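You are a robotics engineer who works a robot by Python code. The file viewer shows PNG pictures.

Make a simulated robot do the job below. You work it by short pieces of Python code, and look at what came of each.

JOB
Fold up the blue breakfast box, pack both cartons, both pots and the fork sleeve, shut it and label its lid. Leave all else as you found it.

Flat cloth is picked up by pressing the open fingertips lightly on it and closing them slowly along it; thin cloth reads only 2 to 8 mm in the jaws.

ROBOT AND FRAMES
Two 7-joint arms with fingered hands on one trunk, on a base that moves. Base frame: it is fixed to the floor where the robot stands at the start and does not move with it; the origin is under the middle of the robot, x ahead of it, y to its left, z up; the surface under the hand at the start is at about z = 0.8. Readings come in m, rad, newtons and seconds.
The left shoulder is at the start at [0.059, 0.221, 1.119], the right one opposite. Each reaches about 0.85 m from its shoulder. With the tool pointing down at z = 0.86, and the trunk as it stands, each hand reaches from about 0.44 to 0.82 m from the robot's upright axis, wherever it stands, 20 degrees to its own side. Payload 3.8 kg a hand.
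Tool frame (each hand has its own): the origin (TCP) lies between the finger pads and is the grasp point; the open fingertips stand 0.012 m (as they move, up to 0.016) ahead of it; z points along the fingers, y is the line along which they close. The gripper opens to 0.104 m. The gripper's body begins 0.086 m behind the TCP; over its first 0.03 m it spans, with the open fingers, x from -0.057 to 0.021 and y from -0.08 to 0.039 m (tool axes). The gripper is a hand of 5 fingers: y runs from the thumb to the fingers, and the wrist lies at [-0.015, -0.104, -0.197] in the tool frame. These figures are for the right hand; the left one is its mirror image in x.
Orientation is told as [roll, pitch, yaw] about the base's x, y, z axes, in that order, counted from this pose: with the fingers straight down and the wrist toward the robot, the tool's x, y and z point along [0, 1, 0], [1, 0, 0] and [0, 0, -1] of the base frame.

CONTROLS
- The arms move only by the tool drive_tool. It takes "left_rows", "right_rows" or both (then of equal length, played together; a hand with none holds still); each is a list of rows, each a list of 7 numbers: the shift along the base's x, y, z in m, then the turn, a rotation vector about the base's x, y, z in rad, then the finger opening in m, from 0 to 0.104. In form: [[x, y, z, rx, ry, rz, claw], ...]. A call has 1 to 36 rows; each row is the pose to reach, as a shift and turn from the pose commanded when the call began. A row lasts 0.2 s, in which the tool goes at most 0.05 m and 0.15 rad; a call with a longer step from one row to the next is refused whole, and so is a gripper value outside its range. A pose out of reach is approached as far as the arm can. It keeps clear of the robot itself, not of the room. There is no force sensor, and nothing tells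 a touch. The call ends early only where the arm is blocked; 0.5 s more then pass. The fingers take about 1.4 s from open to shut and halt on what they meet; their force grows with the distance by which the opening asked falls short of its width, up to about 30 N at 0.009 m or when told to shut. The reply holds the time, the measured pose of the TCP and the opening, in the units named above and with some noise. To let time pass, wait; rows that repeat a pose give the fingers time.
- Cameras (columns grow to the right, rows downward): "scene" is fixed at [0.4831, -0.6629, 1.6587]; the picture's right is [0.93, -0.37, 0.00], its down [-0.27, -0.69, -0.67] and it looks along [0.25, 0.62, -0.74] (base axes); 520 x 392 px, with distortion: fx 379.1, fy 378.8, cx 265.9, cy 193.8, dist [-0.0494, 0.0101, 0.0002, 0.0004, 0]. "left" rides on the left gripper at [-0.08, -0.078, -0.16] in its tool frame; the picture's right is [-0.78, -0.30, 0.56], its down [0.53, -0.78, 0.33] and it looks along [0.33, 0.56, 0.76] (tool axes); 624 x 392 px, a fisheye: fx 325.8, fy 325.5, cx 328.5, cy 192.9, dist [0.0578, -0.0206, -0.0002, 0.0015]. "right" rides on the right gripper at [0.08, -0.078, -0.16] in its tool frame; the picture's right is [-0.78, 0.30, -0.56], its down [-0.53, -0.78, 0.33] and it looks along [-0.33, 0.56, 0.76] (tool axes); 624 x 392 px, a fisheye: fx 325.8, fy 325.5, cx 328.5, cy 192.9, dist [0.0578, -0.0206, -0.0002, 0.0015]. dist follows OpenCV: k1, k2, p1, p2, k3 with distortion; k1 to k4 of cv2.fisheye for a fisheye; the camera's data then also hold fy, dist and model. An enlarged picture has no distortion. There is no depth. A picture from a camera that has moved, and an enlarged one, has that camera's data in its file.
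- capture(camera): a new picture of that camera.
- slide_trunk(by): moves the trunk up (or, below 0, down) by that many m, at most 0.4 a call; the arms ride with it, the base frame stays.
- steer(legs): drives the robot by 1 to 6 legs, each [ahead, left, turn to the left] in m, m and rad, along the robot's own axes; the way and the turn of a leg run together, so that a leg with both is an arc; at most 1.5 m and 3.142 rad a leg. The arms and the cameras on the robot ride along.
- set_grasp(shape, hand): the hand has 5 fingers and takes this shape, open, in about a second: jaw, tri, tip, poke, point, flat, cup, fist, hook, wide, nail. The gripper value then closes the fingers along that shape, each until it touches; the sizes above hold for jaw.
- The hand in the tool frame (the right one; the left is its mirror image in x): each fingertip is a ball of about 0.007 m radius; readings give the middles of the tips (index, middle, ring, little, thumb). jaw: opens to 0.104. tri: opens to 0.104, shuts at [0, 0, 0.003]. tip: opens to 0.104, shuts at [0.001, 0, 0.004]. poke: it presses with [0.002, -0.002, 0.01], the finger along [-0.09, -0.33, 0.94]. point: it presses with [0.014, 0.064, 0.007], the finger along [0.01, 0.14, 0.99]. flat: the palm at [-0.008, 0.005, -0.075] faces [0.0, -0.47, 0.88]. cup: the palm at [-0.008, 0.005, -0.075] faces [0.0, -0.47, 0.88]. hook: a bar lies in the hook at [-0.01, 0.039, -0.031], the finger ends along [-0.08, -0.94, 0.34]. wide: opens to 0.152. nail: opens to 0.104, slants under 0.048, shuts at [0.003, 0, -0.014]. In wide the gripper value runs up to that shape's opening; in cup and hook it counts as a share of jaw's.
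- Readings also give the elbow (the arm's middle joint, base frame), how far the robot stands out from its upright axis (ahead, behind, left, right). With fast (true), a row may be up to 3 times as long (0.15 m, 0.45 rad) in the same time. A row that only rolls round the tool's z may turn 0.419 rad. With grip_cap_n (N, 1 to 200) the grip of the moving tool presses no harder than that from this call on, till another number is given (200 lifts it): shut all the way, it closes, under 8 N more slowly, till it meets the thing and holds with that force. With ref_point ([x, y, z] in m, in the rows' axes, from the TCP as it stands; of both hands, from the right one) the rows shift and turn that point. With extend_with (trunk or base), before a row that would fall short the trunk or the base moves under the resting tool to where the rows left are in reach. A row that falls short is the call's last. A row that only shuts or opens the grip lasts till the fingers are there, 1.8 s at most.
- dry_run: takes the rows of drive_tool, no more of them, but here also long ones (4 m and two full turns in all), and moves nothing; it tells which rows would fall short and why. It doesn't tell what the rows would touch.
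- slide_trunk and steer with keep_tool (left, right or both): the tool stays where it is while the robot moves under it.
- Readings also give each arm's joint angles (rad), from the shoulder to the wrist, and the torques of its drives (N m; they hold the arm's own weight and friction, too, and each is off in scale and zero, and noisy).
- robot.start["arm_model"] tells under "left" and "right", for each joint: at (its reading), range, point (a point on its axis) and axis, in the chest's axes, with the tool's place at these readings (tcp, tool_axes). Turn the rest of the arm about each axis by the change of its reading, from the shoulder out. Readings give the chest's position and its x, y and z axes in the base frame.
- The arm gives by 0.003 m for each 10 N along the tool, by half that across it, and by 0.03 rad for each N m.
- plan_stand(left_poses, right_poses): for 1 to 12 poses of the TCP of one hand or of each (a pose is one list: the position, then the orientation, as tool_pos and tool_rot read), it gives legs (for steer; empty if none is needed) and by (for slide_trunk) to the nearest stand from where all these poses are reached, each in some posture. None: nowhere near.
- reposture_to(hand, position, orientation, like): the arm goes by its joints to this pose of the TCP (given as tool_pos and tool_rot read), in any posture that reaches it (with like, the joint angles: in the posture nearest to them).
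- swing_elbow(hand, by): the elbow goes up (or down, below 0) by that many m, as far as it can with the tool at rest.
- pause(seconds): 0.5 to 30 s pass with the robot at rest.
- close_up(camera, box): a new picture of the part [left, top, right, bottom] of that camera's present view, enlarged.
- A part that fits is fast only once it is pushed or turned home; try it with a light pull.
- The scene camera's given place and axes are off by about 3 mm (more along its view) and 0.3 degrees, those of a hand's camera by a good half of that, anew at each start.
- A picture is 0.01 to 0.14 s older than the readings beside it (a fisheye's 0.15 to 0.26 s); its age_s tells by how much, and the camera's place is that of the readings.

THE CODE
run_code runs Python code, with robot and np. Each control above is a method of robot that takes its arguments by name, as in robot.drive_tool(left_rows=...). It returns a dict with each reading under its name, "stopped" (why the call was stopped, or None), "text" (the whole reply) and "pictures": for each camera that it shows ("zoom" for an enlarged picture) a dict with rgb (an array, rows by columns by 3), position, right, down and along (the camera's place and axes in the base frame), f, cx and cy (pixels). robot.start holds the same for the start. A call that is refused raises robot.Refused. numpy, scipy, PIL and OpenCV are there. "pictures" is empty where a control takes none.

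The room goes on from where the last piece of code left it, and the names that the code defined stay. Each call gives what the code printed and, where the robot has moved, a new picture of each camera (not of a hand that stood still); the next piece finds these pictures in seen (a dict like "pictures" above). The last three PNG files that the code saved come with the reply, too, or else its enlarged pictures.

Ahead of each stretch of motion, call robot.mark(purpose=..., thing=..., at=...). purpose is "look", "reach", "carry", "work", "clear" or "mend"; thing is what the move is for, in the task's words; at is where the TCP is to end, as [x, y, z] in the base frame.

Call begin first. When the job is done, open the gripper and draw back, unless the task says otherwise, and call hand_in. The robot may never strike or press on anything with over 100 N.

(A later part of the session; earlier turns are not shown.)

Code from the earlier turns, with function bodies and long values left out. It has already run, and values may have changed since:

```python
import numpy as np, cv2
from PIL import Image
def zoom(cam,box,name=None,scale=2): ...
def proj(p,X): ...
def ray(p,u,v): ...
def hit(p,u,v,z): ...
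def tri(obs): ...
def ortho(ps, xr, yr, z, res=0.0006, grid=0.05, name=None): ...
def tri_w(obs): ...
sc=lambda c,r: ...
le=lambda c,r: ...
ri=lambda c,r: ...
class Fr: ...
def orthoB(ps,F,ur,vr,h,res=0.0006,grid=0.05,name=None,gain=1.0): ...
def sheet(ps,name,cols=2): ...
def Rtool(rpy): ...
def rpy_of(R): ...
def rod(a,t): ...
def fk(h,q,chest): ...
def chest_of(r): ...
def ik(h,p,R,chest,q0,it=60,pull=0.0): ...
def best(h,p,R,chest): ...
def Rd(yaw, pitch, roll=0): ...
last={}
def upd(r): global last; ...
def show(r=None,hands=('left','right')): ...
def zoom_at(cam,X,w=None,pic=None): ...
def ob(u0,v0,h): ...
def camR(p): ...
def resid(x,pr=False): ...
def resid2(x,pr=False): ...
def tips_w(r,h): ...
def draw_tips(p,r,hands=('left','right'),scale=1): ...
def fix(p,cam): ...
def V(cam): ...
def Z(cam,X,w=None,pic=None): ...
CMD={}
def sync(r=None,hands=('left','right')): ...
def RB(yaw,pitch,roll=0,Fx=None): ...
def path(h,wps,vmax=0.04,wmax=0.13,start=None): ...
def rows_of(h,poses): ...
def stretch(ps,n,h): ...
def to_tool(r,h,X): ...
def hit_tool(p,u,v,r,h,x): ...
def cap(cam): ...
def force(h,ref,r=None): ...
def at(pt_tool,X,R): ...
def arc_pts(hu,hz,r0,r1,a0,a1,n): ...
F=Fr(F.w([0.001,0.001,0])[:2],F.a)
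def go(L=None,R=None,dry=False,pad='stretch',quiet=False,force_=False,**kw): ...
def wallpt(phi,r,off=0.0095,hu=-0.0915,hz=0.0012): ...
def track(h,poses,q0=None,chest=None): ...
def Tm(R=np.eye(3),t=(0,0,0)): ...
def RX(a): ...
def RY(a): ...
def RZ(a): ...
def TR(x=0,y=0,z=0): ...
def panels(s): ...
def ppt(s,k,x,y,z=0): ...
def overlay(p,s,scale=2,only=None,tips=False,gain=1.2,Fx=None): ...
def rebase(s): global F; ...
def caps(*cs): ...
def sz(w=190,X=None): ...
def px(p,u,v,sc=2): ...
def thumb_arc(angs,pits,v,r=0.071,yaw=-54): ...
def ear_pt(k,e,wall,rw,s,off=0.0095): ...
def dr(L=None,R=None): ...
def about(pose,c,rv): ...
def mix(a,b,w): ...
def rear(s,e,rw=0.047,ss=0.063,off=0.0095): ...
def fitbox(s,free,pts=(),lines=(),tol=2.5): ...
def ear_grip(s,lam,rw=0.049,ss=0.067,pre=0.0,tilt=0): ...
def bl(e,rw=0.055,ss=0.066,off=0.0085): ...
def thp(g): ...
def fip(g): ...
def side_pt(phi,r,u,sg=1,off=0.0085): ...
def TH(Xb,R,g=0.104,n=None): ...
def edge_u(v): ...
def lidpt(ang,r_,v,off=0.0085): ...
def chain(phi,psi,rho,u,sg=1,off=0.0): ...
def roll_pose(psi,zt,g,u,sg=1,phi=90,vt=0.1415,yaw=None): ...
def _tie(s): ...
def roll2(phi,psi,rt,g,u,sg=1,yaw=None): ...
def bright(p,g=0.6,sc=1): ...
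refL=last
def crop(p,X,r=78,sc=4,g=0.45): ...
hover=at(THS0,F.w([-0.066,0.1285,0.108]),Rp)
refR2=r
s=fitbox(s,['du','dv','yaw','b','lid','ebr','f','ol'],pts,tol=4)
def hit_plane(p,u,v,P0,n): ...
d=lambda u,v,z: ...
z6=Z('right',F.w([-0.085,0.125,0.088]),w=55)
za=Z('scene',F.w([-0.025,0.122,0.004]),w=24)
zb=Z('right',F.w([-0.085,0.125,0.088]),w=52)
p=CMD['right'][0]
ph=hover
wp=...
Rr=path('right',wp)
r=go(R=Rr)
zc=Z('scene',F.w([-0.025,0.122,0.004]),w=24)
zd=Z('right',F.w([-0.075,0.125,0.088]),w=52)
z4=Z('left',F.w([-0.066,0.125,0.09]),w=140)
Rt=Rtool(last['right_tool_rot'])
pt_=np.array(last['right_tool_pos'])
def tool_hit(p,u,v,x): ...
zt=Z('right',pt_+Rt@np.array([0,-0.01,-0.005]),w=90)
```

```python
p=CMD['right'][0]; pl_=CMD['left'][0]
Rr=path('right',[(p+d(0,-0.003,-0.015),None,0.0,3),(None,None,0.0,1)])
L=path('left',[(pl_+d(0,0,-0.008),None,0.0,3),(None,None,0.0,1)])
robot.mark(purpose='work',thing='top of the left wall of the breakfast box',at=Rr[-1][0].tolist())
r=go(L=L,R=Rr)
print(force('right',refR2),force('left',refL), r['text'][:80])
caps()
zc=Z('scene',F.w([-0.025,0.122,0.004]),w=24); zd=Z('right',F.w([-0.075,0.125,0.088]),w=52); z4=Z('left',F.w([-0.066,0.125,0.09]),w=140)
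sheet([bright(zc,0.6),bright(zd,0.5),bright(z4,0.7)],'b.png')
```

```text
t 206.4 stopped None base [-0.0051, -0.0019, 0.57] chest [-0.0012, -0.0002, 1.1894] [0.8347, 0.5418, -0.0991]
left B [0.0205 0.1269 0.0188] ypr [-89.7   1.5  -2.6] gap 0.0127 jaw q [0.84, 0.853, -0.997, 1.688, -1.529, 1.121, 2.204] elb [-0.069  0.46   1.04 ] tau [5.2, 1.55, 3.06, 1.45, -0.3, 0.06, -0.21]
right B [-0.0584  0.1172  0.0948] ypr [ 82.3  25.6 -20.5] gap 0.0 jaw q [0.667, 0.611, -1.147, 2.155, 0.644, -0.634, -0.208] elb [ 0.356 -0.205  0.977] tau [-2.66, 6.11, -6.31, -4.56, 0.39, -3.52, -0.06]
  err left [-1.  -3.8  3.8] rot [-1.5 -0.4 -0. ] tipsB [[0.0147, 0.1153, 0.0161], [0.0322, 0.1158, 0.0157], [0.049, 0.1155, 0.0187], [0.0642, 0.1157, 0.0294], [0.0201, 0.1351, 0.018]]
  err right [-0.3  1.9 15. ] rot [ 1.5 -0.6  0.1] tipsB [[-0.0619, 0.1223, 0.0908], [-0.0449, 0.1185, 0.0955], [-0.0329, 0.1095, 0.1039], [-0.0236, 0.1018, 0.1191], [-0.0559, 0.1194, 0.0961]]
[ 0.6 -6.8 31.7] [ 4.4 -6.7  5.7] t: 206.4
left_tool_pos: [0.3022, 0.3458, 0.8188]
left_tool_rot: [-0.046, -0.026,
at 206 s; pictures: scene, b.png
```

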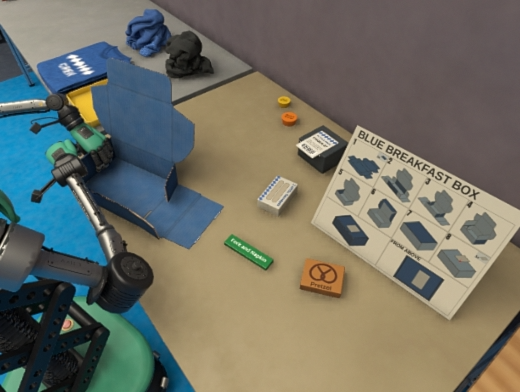

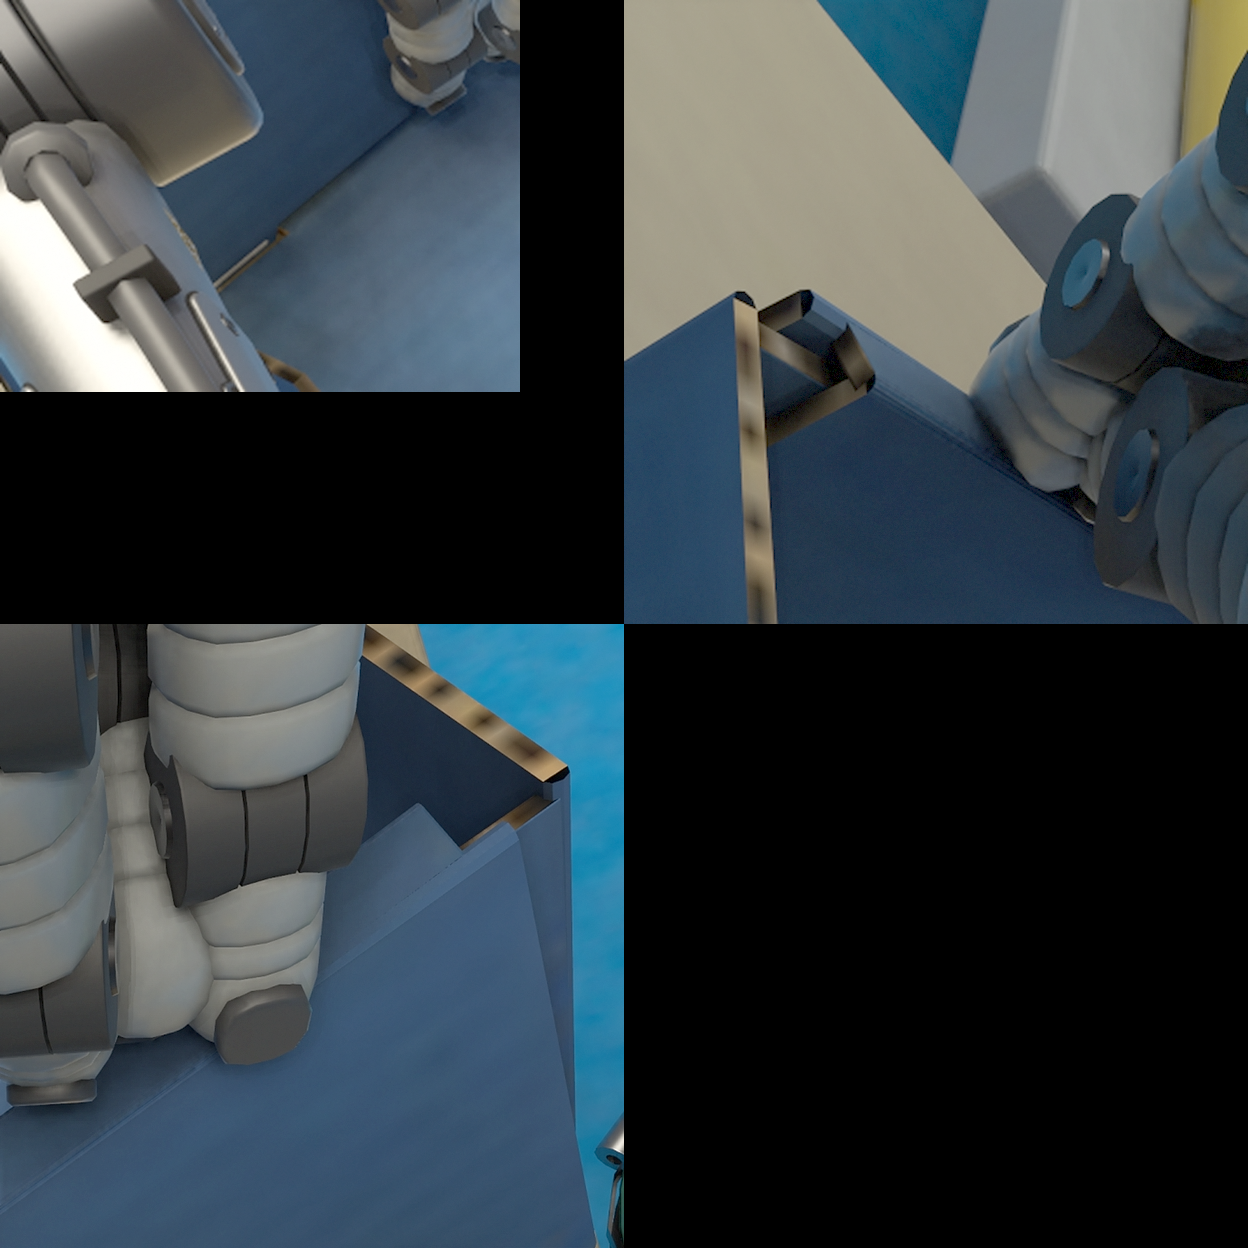

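```python
p=CMD['right'][0]
Rr=path('right',[(p+d(0,-0.003,-0.008),None,0.0,2),(None,None,0.0,1)])
robot.mark(purpose='work',thing='top of the left wall of the breakfast box',at=Rr[-1][0].tolist())
try:
    r=go(R=Rr)
except RuntimeError as e: print(e)
print(force('right',refR2),force('left',refL), last['text'][:80])
caps()
zc=Z('scene',F.w([-0.025,0.122,0.004]),w=24); zd=Z('right',F.w([-0.075,0.125,0.088]),w=52); z4=Z('left',F.w([-0.066,0.125,0.09]),w=140)
sheet([bright(zc,0.6),bright(zd,0.5),bright(z4,0.7)],'b.png')
```

```text
t 207.2 stopped None base [-0.0051, -0.0019, 0.57] chest [-0.0031, -0.0022, 1.1895] [0.8348, 0.5417, -0.0984]
right B [-0.0578  0.1162  0.0939] ypr [ 82.7  26.4 -20.9] gap 0.0 jaw q [0.66, 0.623, -1.148, 2.154, 0.648, -0.604, -0.216] elb [ 0.355 -0.214  0.977] tau [-6.11, 9.54, -11.51, -10.3, 0.45, -5.52, -0.15]
  err right [ 0.4  3.9 22.1] rot [ 2.2 -1.1  0.4] tipsB [[-0.0604, 0.1212, 0.0907], [-0.0452, 0.1185, 0.096], [-0.0323, 0.1085, 0.1032], [-0.0231, 0.1007, 0.1183], [-0.0561, 0.1188, 0.0967]]
[ -2.1 -10.9  46.3] [ 5.  -7.7  4.4] t: 207.2
left_tool_pos: [0.3021, 0.3457, 0.8186]
left_tool_rot: [-0.046, -0.026,
at 207 s; pictures: scene, b.png
```

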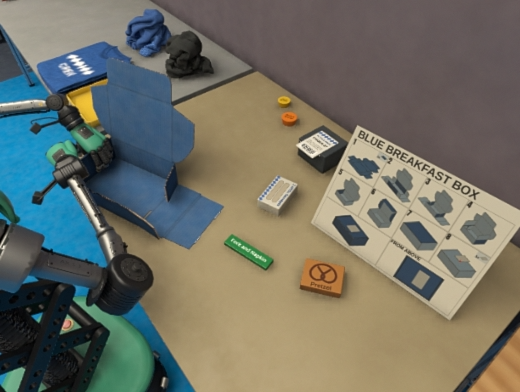

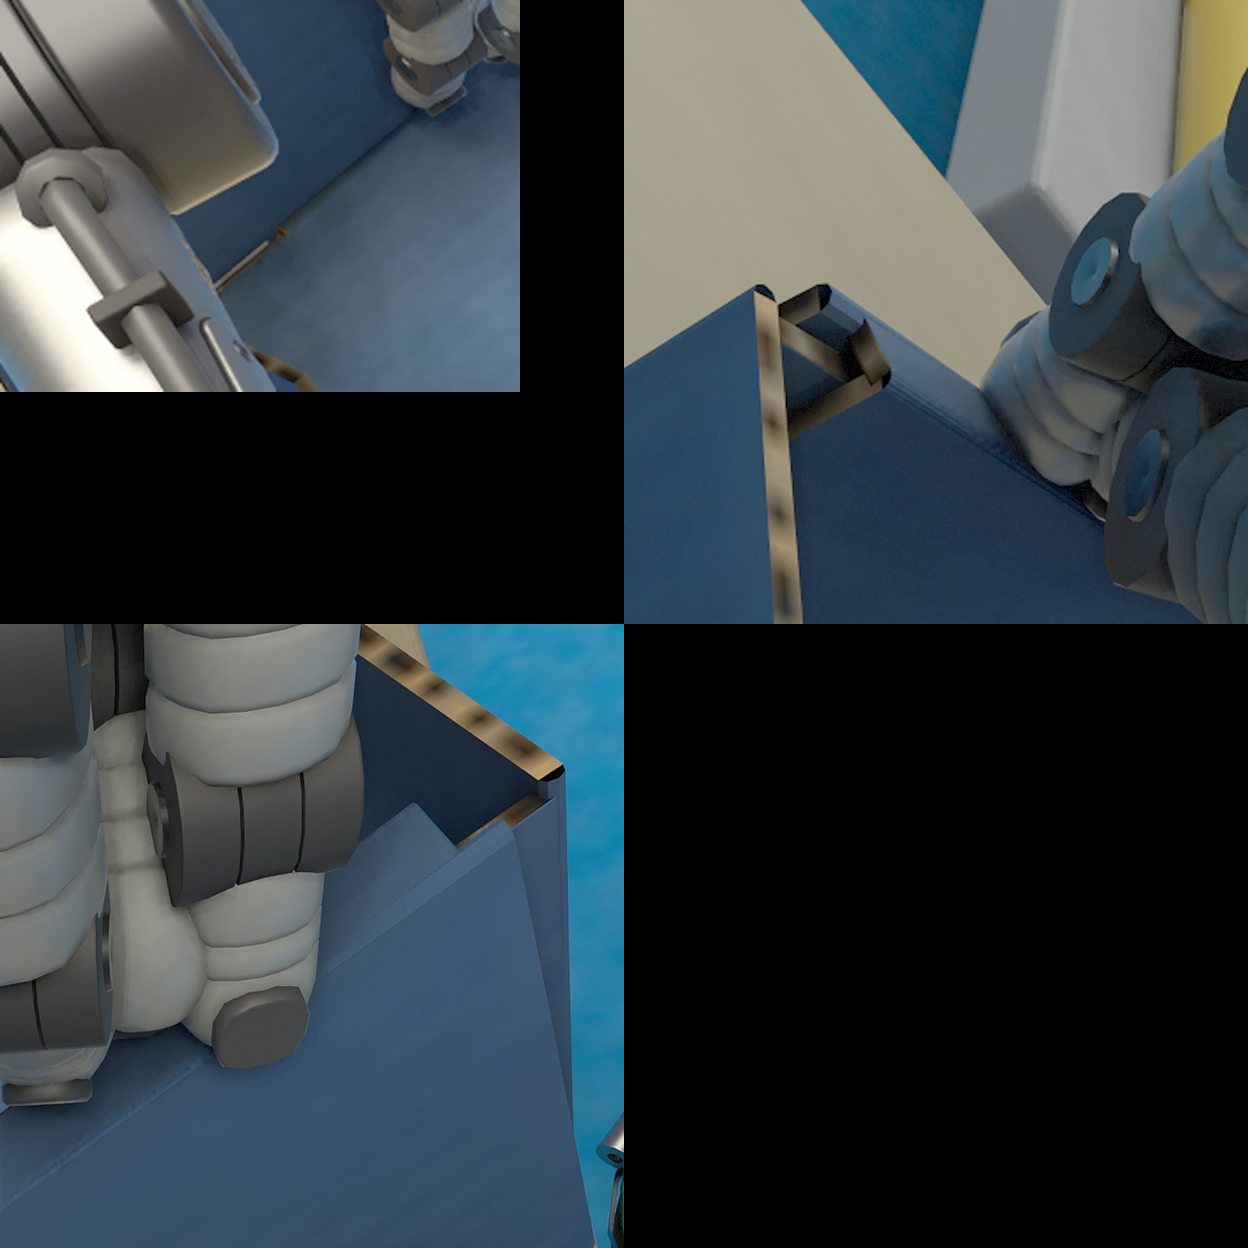

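```python
zs=[zc]
pl_,Rl_,_=CMD['left']
L=[(pl_+d(0,-0.003,0.004),Rl_,0.016),(pl_+d(0,-0.006,0.006),Rl_,0.028),(pl_+d(0,-0.006,0.006),Rl_,0.028)]
robot.mark(purpose='work',thing='left inner wall tabs of the breakfast box',at=L[-1][0].tolist())
r=go(L=L,grip_cap_n=200)
print(force('right',refR2),force('left',refL), last['text'][:80])
caps()
zc=Z('scene',F.w([-0.025,0.122,0.004]),w=24); zd=Z('right',F.w([-0.075,0.125,0.088]),w=52); z4=Z('scene',F.w([0.05,0.122,0.004]),w=30); z5=Z('right',F.w([0.02,0.122,0.01]),w=70)
sheet([bright(zc,0.6),bright(zd,0.5),bright(z4,0.6),bright(z5,0.45)],'b.png')
```

```text
t 208.9 stopped None base [-0.0051, -0.0019, 0.57] chest [-0.0027, -0.0019, 1.1894] [0.8348, 0.5416, -0.099]
left B [0.0217 0.1227 0.0168] ypr [-89.6   1.1  -3.2] gap 0.0272 jaw q [0.848, 0.84, -1.004, 1.682, -1.539, 1.127, 2.224] elb [-0.065  0.46   1.038] tau [8.6, 1.23, 7.25, 2.66, 0.48, -0.49, -0.21]
  err left [ 0.1 -2.  -4.2] rot [-1.1  0.1  0.1] tipsB [[0.015, 0.1009, 0.013], [0.0327, 0.1011, 0.0131], [0.0497, 0.1021, 0.0156], [0.0656, 0.0997, 0.027], [0.0215, 0.1456, 0.0135]]
[-2.2 -9.2 44.8] [ 3.5 -7.1 -3.5] t: 208.9
left_tool_pos: [0.3056, 0.3431, 0.8168]
left_tool_rot: [-0.055, -0.019,
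at 209 s; pictures: scene, left, b.png
```

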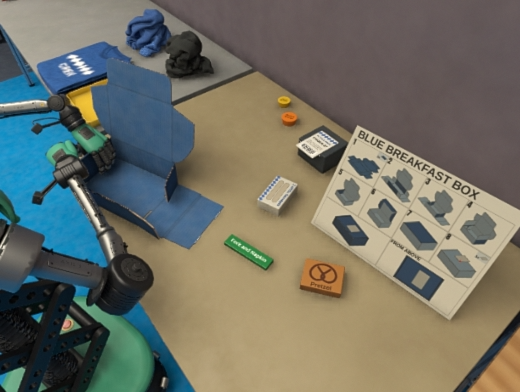

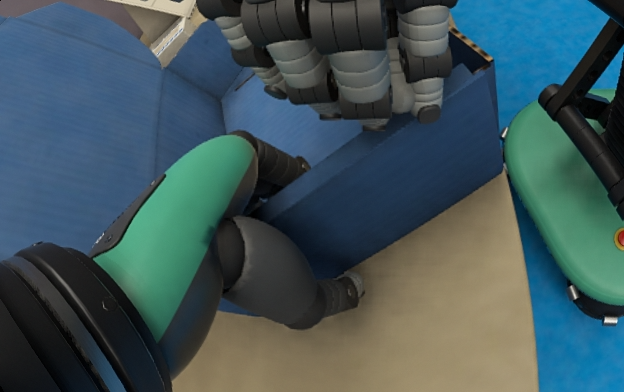

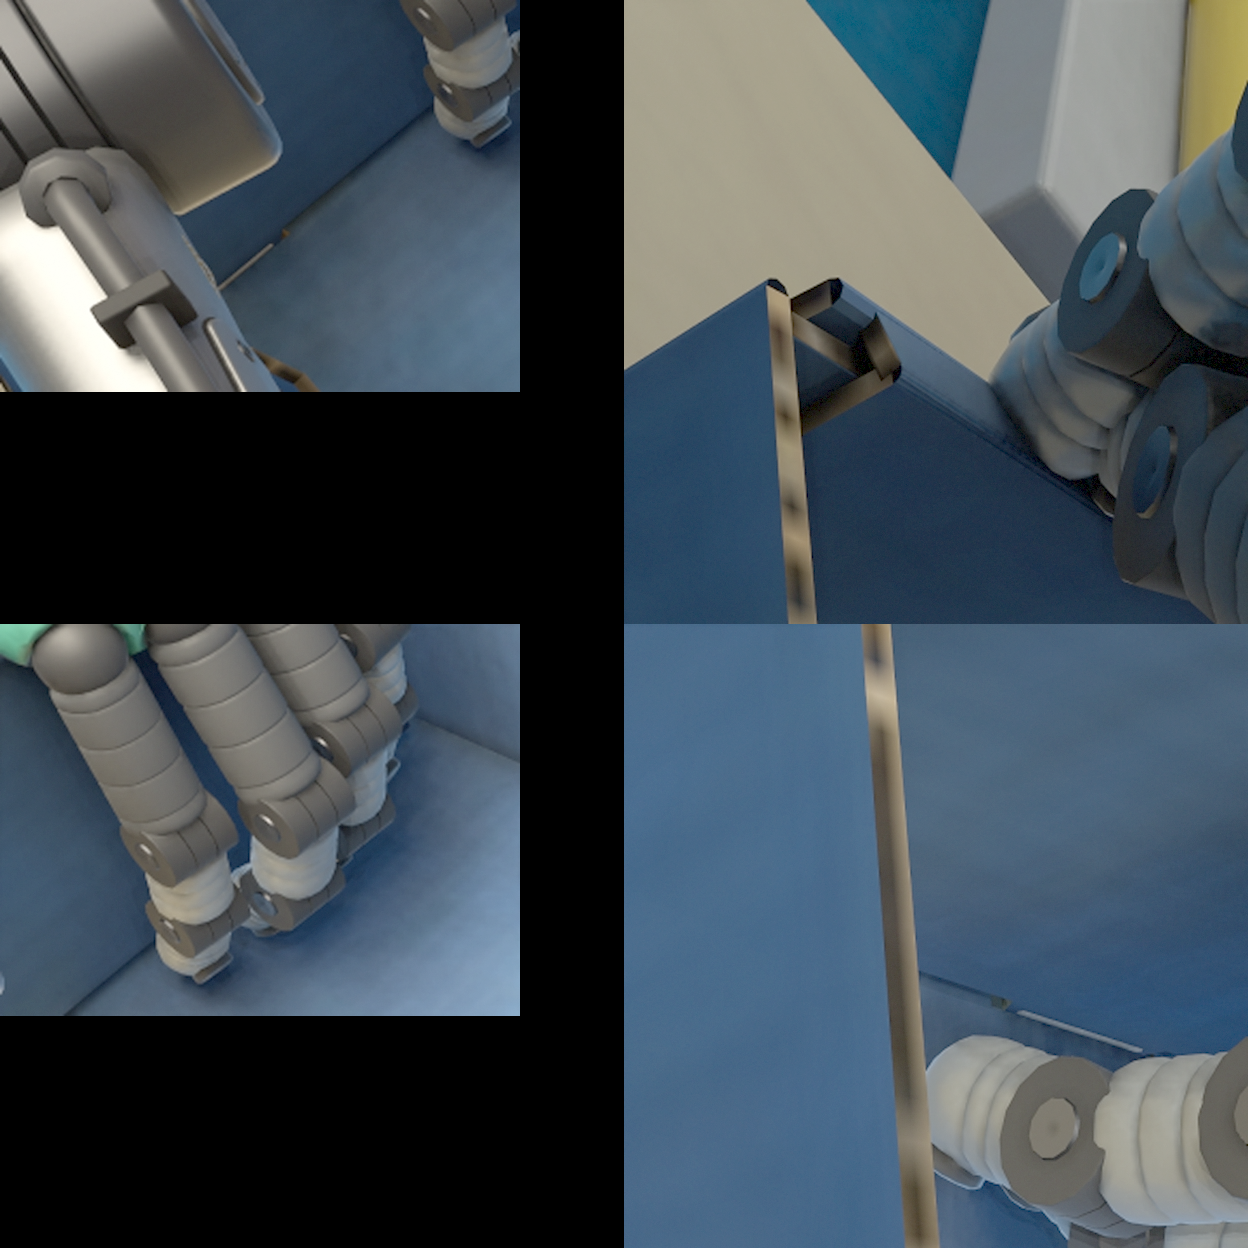

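```python
zs.append(zc)
Rr=path('right',[(ph+d(0.008,-0.0175,-0.016),None,0.0,2),(ph+d(0.008,-0.019,0.004),None,0.0,1)])
robot.mark(purpose='clear',thing='top of the left wall of the breakfast box',at=Rr[-1][0].tolist())
r=go(R=Rr)
caps()
zc=Z('scene',F.w([-0.025,0.122,0.004]),w=24); zd=Z('right',F.w([-0.075,0.125,0.088]),w=52); z5=Z('right',F.w([0.02,0.122,0.01]),w=70)
def cr(p,box,sc=4,g=0.6): return cv2.resize(bright(p,g)[box[1]:box[3],box[0]:box[2]],None,fx=sc,fy=sc,interpolation=cv2.INTER_CUBIC)
sheet([np.vstack([cr(z_,(200,215,356,267)) for z_ in (zs[0],zs[1],zc)]),bright(zd,0.5),bright(zc,0.6),bright(z5,0.45)],'b.png')
```

```text
t 210.7 stopped None base [-0.0051, -0.0019, 0.57] chest [0.0001, 0.0002, 1.1888] [0.8345, 0.5415, -0.1018]
right B [-0.0593  0.1141  0.1141] ypr [ 81.8  23.9 -19.5] gap 0.0 jaw q [0.703, 0.609, -1.122, 2.204, 0.67, -0.726, -0.173] elb [ 0.361 -0.202  0.983] tau [10.3, -0.88, 6.11, 4.81, -0.1, 0.7, 0.06]
  err right [-1.2 -1.6 -3.7] rot [ 0.   0.4 -0. ] tipsB [[-0.0634, 0.1164, 0.1092], [-0.0466, 0.1154, 0.1157], [-0.0342, 0.111, 0.1238], [-0.0238, 0.1028, 0.14], [-0.0573, 0.1164, 0.1162]]
at 211 s; pictures: scene, right, b.png
```

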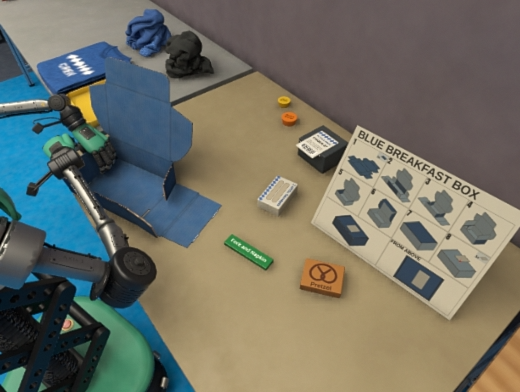

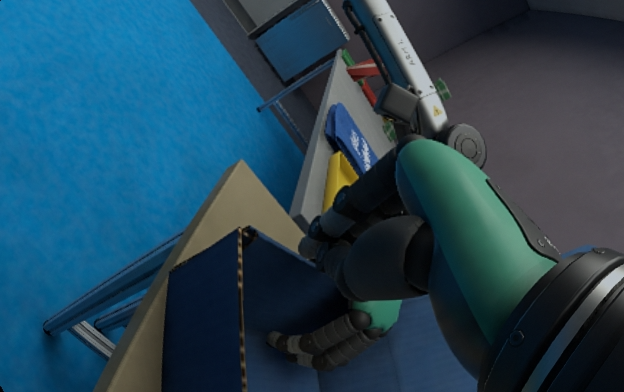

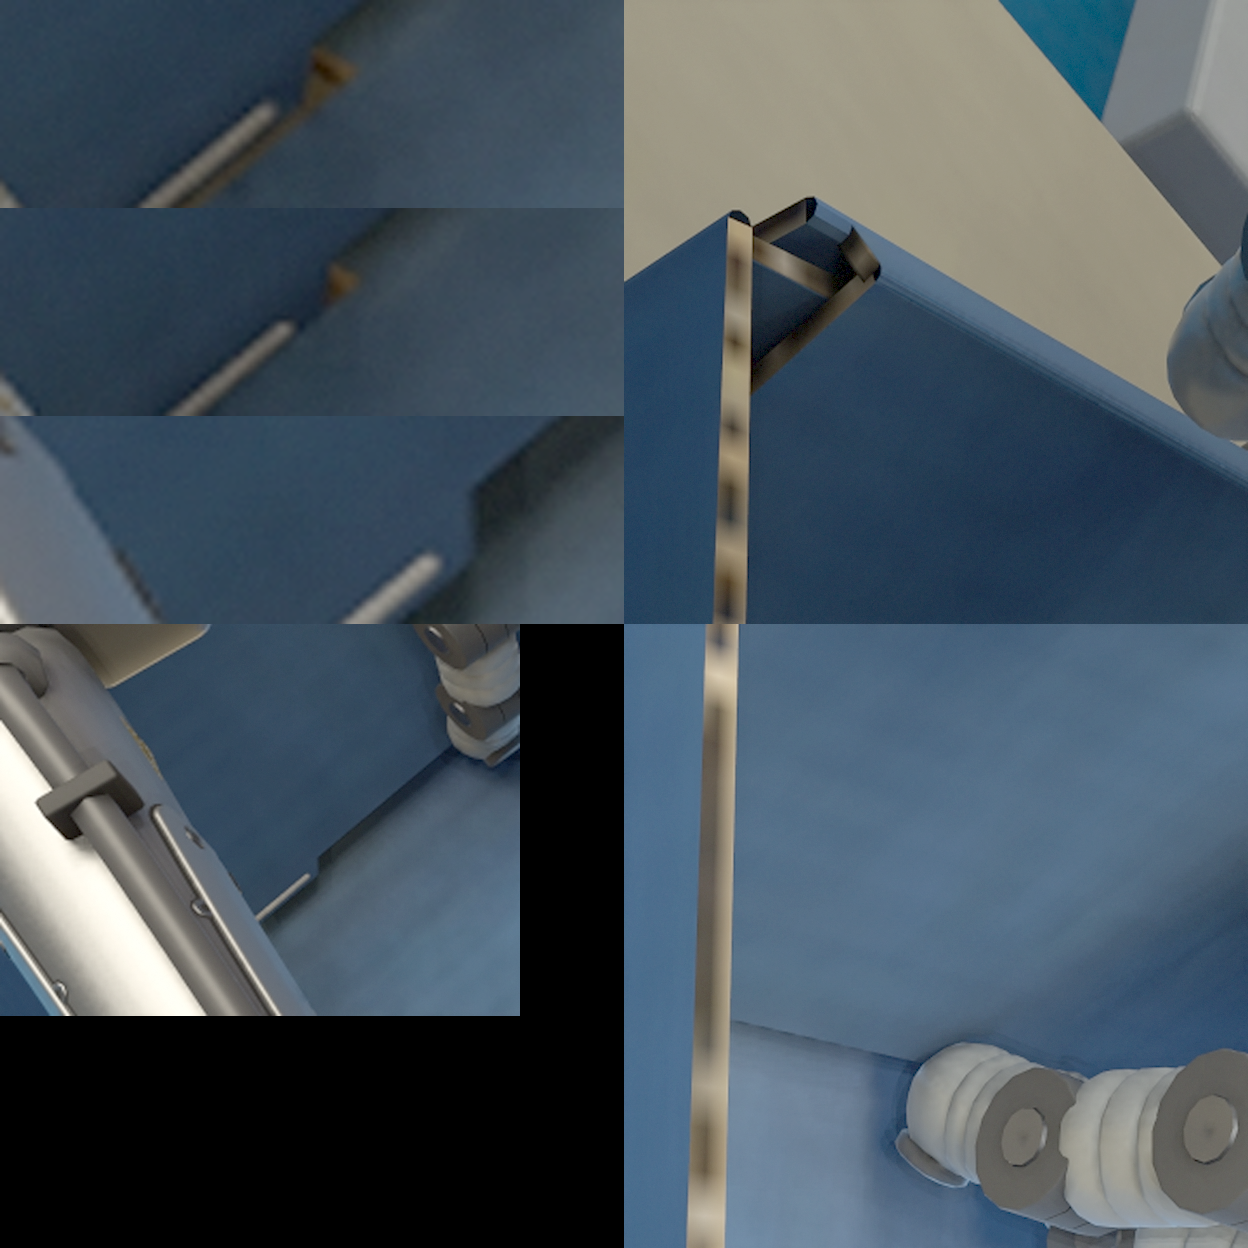

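```python
pl_,Rl_,_=CMD['left']
print(F.b(pl_))
L=[(pl_+d(0,0.002,0.003),Rl_,0.016),(pl_+d(0,0.004,0.004),Rl_,0.006),(pl_+d(0,0.004,0.004),Rl_,0.0)]
robot.mark(purpose='mend',thing='left inner wall of the breakfast box',at=L[-1][0].tolist())
r=go(L=L,grip_cap_n=14)
print(r['left_fingertips'])
caps()
zc=Z('scene',F.w([-0.025,0.122,0.004]),w=24); zd=Z('right',F.w([-0.075,0.12,0.092]),w=64); z4=Z('left',F.w([-0.066,0.12,0.09]),w=160); ps=sz()
sheet([bright(zc,0.6),bright(dict(rgb=draw_tips(zd,last,('right',))),0.5),bright(dict(rgb=draw_tips(z4,last,('right',))),0.7)],'b.png')
Image.fromarray(overlay(ps,s)).save('a.png')
```

```text
[0.02156067 0.12470279 0.02097632]
t 212.9 stopped None base [-0.0051, -0.0019, 0.57] chest [0.0001, 0.0004, 1.1888] [0.8345, 0.5415, -0.1019]
left B [0.0215 0.126  0.0208] ypr [-89.6   1.1  -3.4] gap 0.012 jaw q [0.846, 0.859, -0.997, 1.703, -1.532, 1.133, 2.229] elb [-0.072  0.462  1.045] tau [8.91, 1.38, 7.48, 2.8, 0.51, -0.5, -0.17]
  err left [-0.  -2.7 -4.2] rot [-1.1  0.4  0.1] tipsB [[0.0168, 0.114, 0.0182], [0.0316, 0.114, 0.017], [0.0481, 0.1159, 0.0203], [0.0651, 0.1156, 0.0298], [0.0214, 0.1342, 0.0203]]
[[-0.0046, 0.012, 0.0031], [0.0102, 0.012, 0.0034], [0.0265, 0.0103, -0.0009], [0.0429, 0.0109, -0.0114], [-0.0001, -0.0082, 0.0003]]
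at 215 s; pictures: scene, left, b.png, a.png
```

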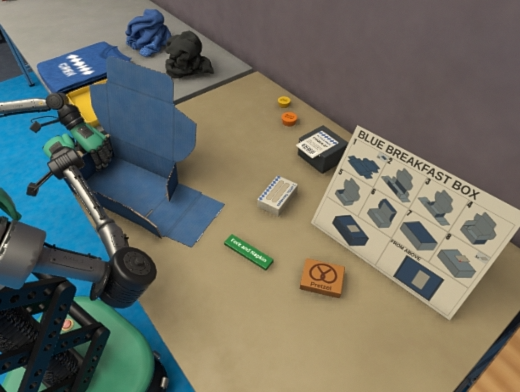

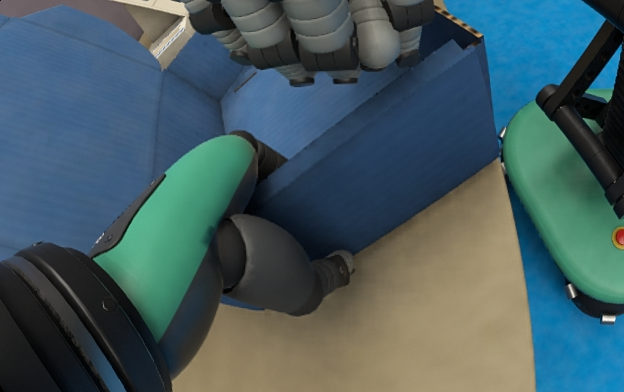

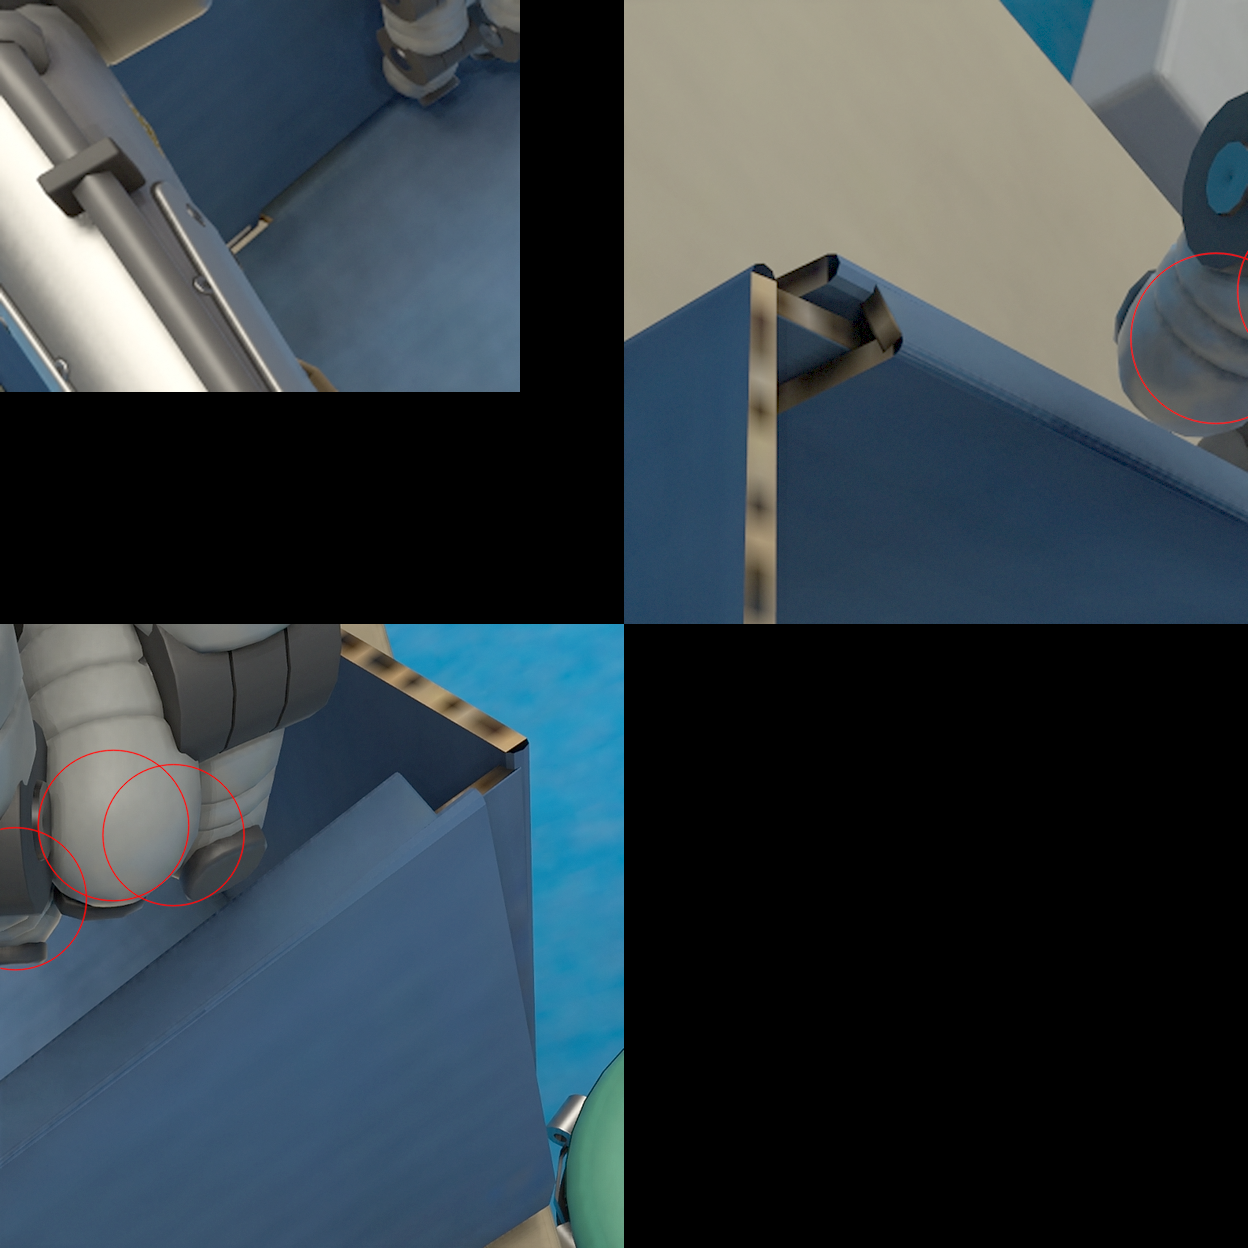

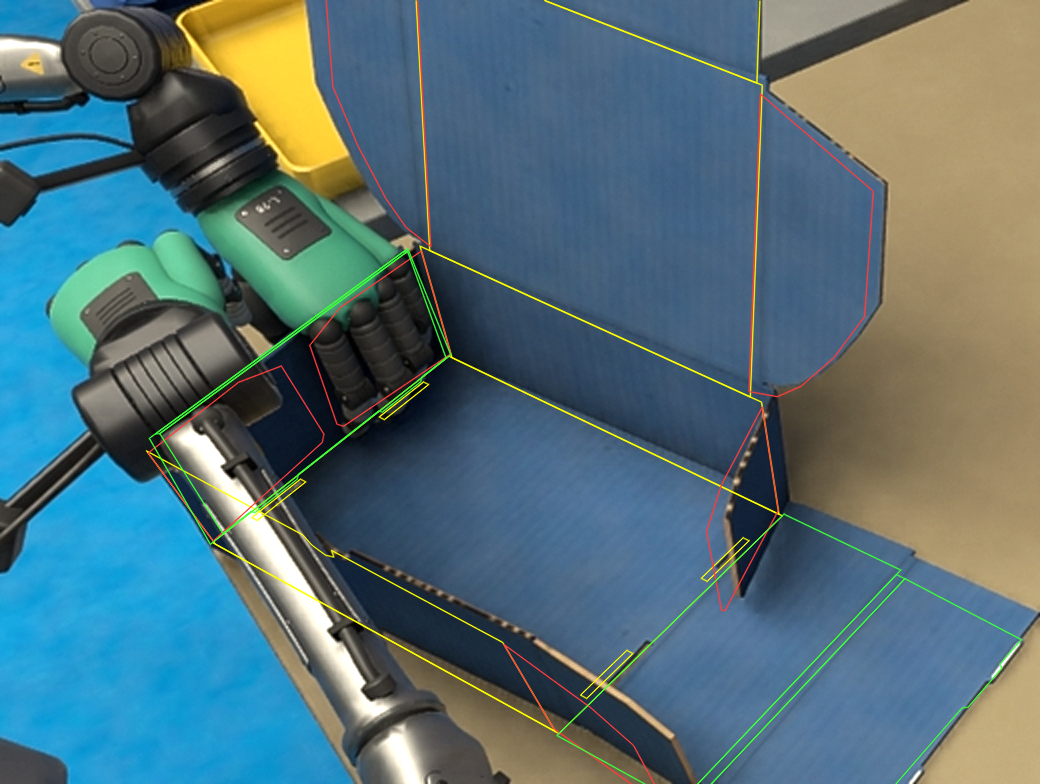

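```python
pts=[px(ps,1038,613)+('ir',0.082,0.086),px(ps,791,501)+('base',0.0915,-0.133),px(ps,915,551)+('or_',0.0845,0.093),px(ps,887,182)+('dr',0.148,-0.075),px(ps,884,304)+('dr',0.078,-0.075),
     px(ps,741,597)+('ebr',0.005,-0.0865),px(ps,727,514)+('ebr',0.066,-0.0875),px(ps,774,391)+('b',0.084,-0.1305),px(ps,673,736)+('efr',0.066,0.0875),(zc,271,218,'base',-0.0305,0.125),
     (z4,484,790-624,'ol',0.0845,0.093),(z4,552,1205-624,'base',-0.093,0.133),(z4,520,745-624,'f',0.0822,-0.1305),(zd,763-624,274,'f',0.0822,-0.1305),(zd,832-624,263,'ol',0.0845,0.093)]
s=fitbox(s,['du','dv','dz','rol','yaw','b','lid','ebr','f','efr'],pts,tol=4)
print(ppt(s,'il',0,0.089),ppt(s,'il',0,0.068),ppt(s,'ol',0.0845,0.068))
A=ppt(s,'il',0,0.089)
print('R cam, u plane',F.b(hit_plane(zd,892-624,344,F.w(A),F.R[:,0])).round(4),'z plane',F.b(hit_plane(zd,892-624,344,F.w(A),F.R[:,2])).round(4))
print('L cam z plane',F.b(hit_plane(z4,400,780-624,F.w(A),F.R[:,2])).round(4))
print('tri',F.b(tri([(zd,892-624,344),(z4,402,782-624)])[0]) if isinstance(tri([(zd,892-624,344),(z4,402,782-624)]),tuple) else F.b(tri([(zd,892-624,344),(z4,402,782-624)])))
print(F.b(tips_w(last,'right')).round(4), F.b(CMD['right'][0]), F.b(last['right_tool_pos']))
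Image.fromarray(overlay(ps,s)).save('a.png')
```

```text
{'du': np.float64(0.0124), 'dv': np.float64(-0.0056), 'dz': np.float64(0.0019), 'rol': np.float64(2.0), 'yaw': np.float64(4.6), 'b': np.float64(84.8), 'lid': np.float64(-10.8), 'ebr': np.float64(70.9), 'f': np.float64(84.9), 'efr': np.float64(-7.9)} rms mm 0.77
[-0.08640327  0.11255869  0.09502431] [-0.06547082  0.11424171  0.09502431] [-0.06590028  0.11958303  0.09232508]
R cam, u plane [-0.0864  0.11    0.0958] z plane [-0.0855  0.1107  0.095 ]
L cam z plane [-0.0855  0.1121  0.095 ]
tri [-0.08537759  0.11144595  0.09441408]
[[-0.0624  0.1154  0.1096]
 [-0.0465  0.1164  0.1157]
 [-0.0343  0.1112  0.1235]
 [-0.0239  0.103   0.1397]
 [-0.0576  0.1187  0.1174]] [-0.05815853  0.11574458  0.11782925] [-0.05943696  0.11430548  0.1138    ]
at 215 s; pictures: a.png
```

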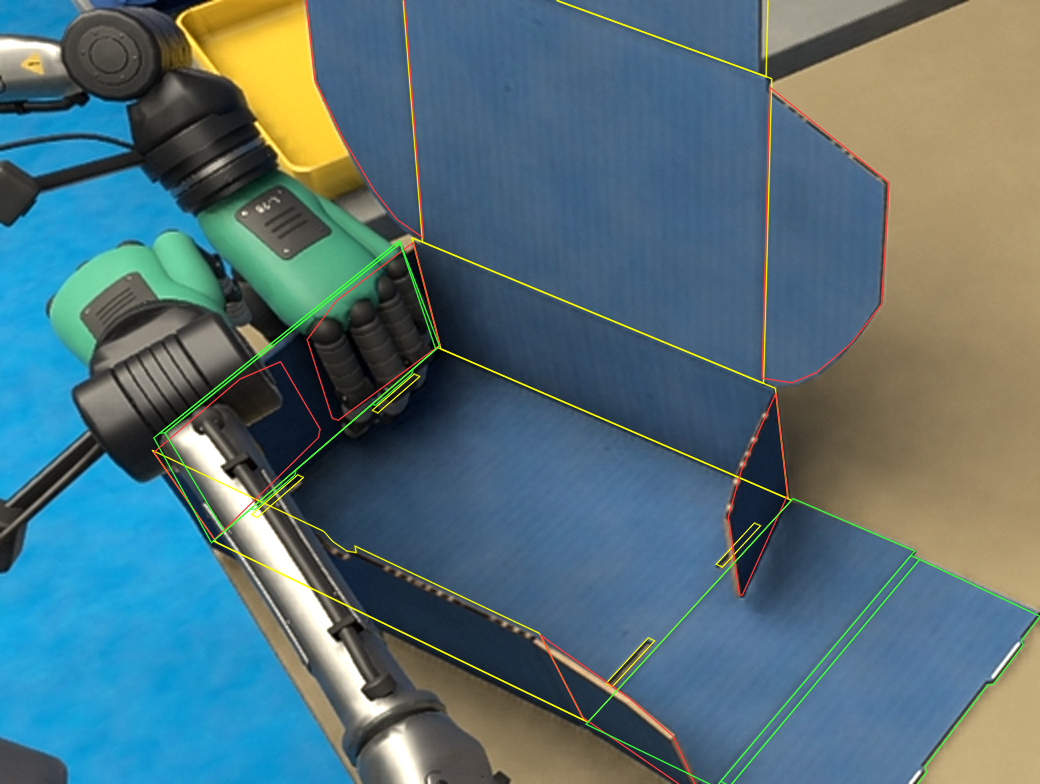

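```python
pl_,Rl_,_=CMD['left']
L=path('left',[(pl_+d(0,0,-0.011),None,0.0,2)])
robot.mark(purpose='work',thing='left wall of the breakfast box',at=L[-1][0].tolist())
r=go(L=L); print(force('left',refL))
caps()
zc=Z('scene',F.w([-0.025,0.122,0.004]),w=24); zd=Z('right',F.w([-0.075,0.12,0.092]),w=64); z4=Z('left',F.w([-0.066,0.12,0.09]),w=160); ps=sz()
sheet([bright(zc,0.6),bright(dict(rgb=draw_tips(zd,last,('right',))),0.5),bright(dict(rgb=draw_tips(z4,last,('right',))),0.7)],'b.png')
```

```text
t 215.7 stopped None base [-0.0051, -0.0019, 0.57] chest [-0.0017, -0.0001, 1.1899] [0.8346, 0.5416, -0.1009]
left B [0.0205 0.125  0.0162] ypr [-89.5   1.2  -3.3] gap 0.011 jaw q [0.838, 0.85, -1.002, 1.688, -1.534, 1.121, 2.213] elb [-0.069  0.462  1.039] tau [7.4, 1.4, 5.81, 1.77, -0.02, -0.51, -0.3]
  err left [-1.  -3.7  2.2] rot [-1.2  0.3  0.2] tipsB [[0.0163, 0.1149, 0.0136], [0.0321, 0.1151, 0.0143], [0.0481, 0.1159, 0.0154], [0.0647, 0.1153, 0.0265], [0.021, 0.1344, 0.0138]]
[ 2.5 -6.7  0.9]
at 216 s; pictures: scene, left, b.png
```

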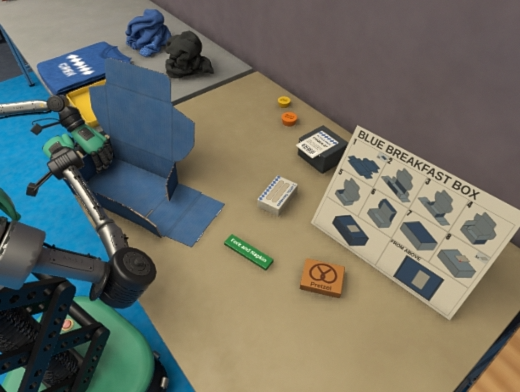

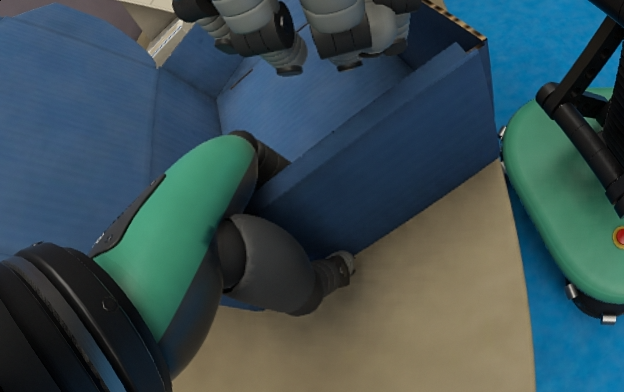

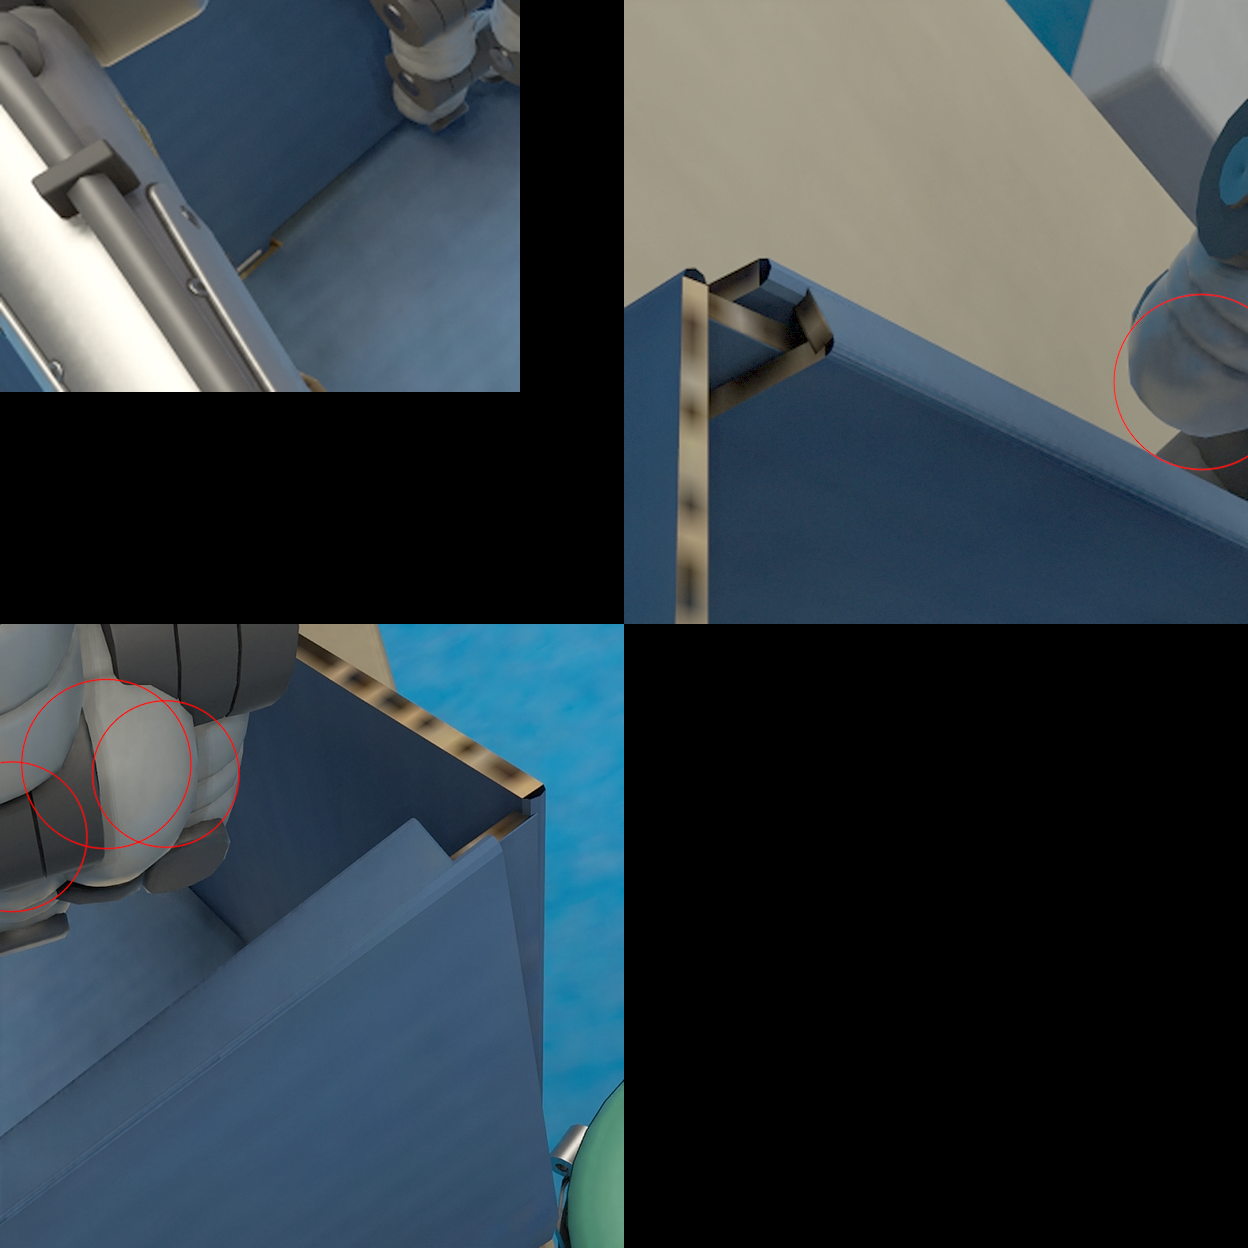

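```python
def T2(obs):
    o=tri(obs); return F.b(o[0] if isinstance(o,tuple) else o).round(4)
print('ridge',T2([(zd,824-624,346),(z4,416,826-624)]))
print('outer',T2([(zd,762-624,268),(z4,494,843-624)]))
print('tip',T2([(zd,1208-624,358),(z4,175,800-624)]))
print('ridge z-plane R',F.b(hit_plane(zd,824-624,346,F.w([0,0,0.0886]),F.R[:,2])).round(4), 'further',F.b(hit_plane(zd,1200-624,520,F.w([0,0,0.0886]),F.R[:,2])).round(4))
print(F.b(zd['position']),F.b(z4['position']))
P=[F.b(cap('right')['position']) for _ in range(5)]; print(np.round(P,4))
print(F.b(tips_w(last,'right')).round(4))
```

```text
ridge [-0.0853  0.1133  0.0885]
outer [-0.0899  0.1193  0.0861]
tip [-0.0643  0.113   0.1096]
ridge z-plane R [-0.0857  0.1133  0.0886] further [-0.0339  0.1178  0.0886]
[-0.2036504   0.01245306  0.19657523] [-0.04951581  0.20487053  0.17648626]
[[-0.2037  0.0125  0.1966]
 [-0.2037  0.0125  0.1966]
 [-0.2037  0.0125  0.1966]
 [-0.2037  0.0125  0.1966]
 [-0.2037  0.0125  0.1966]]
[[-0.0654  0.1099  0.1099]
 [-0.0504  0.1124  0.1165]
 [-0.0348  0.1088  0.1246]
 [-0.0245  0.1006  0.1408]
 [-0.0597  0.1206  0.1217]]
at 216 s; pictures: none, as the robot has not moved
```

```python
Rr=path('right',[(ph+d(0.008,-0.0188,-0.010),None,0.0,1),(ph+d(0.008,-0.0188,-0.018),None,0.0,2),(ph+d(0.008,-0.0212,-0.034),None,0.0,3),(None,None,0.0,1)])
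robot.mark(purpose='work',thing='top of the left wall of the breakfast box',at=Rr[-1][0].tolist())
r=go(R=Rr); print(force('right',refR2), r['right_fingertips'])
caps()
zc=Z('scene',F.w([-0.025,0.122,0.004]),w=24); zd=Z('right',F.w([-0.075,0.12,0.088]),w=56); z4=Z('left',F.w([-0.066,0.12,0.09]),w=160); ps=sz()
sheet([bright(zc,0.6),bright(zd,0.5),bright(z4,0.7),cr(zc,(200,190,356,300))],'b.png')
```

```text
t 217.5 stopped None base [-0.005, -0.0019, 0.57] chest [-0.0023, -0.0021, 1.189] [0.8347, 0.5416, -0.0994]
right B [-0.0597  0.116   0.0969] ypr [ 82.3  25.6 -20.2] gap 0.0 jaw q [0.663, 0.621, -1.143, 2.168, 0.648, -0.635, -0.206] elb [ 0.358 -0.208  0.978] tau [-2.55, 5.75, -6.28, -6.05, 0.25, -3.57, -0.09]
  err right [-1.5  2.4 17.1] rot [ 1.6 -0.4  0.2] tipsB [[-0.0642, 0.1182, 0.0926], [-0.0468, 0.1158, 0.0973], [-0.0348, 0.1087, 0.1057], [-0.0253, 0.1014, 0.1213], [-0.0584, 0.1219, 0.1022]]
[ -2.7 -10.5  34.6] [[0.0061, -0.0004, 0.0026], [-0.0119, 0.0016, 0.0047], [-0.0274, 0.0003, -0.0001], [-0.0429, 0.0017, -0.0122], [-0.0012, 0.0077, -0.0019]]
at 221 s; pictures: scene, right, b.png
```

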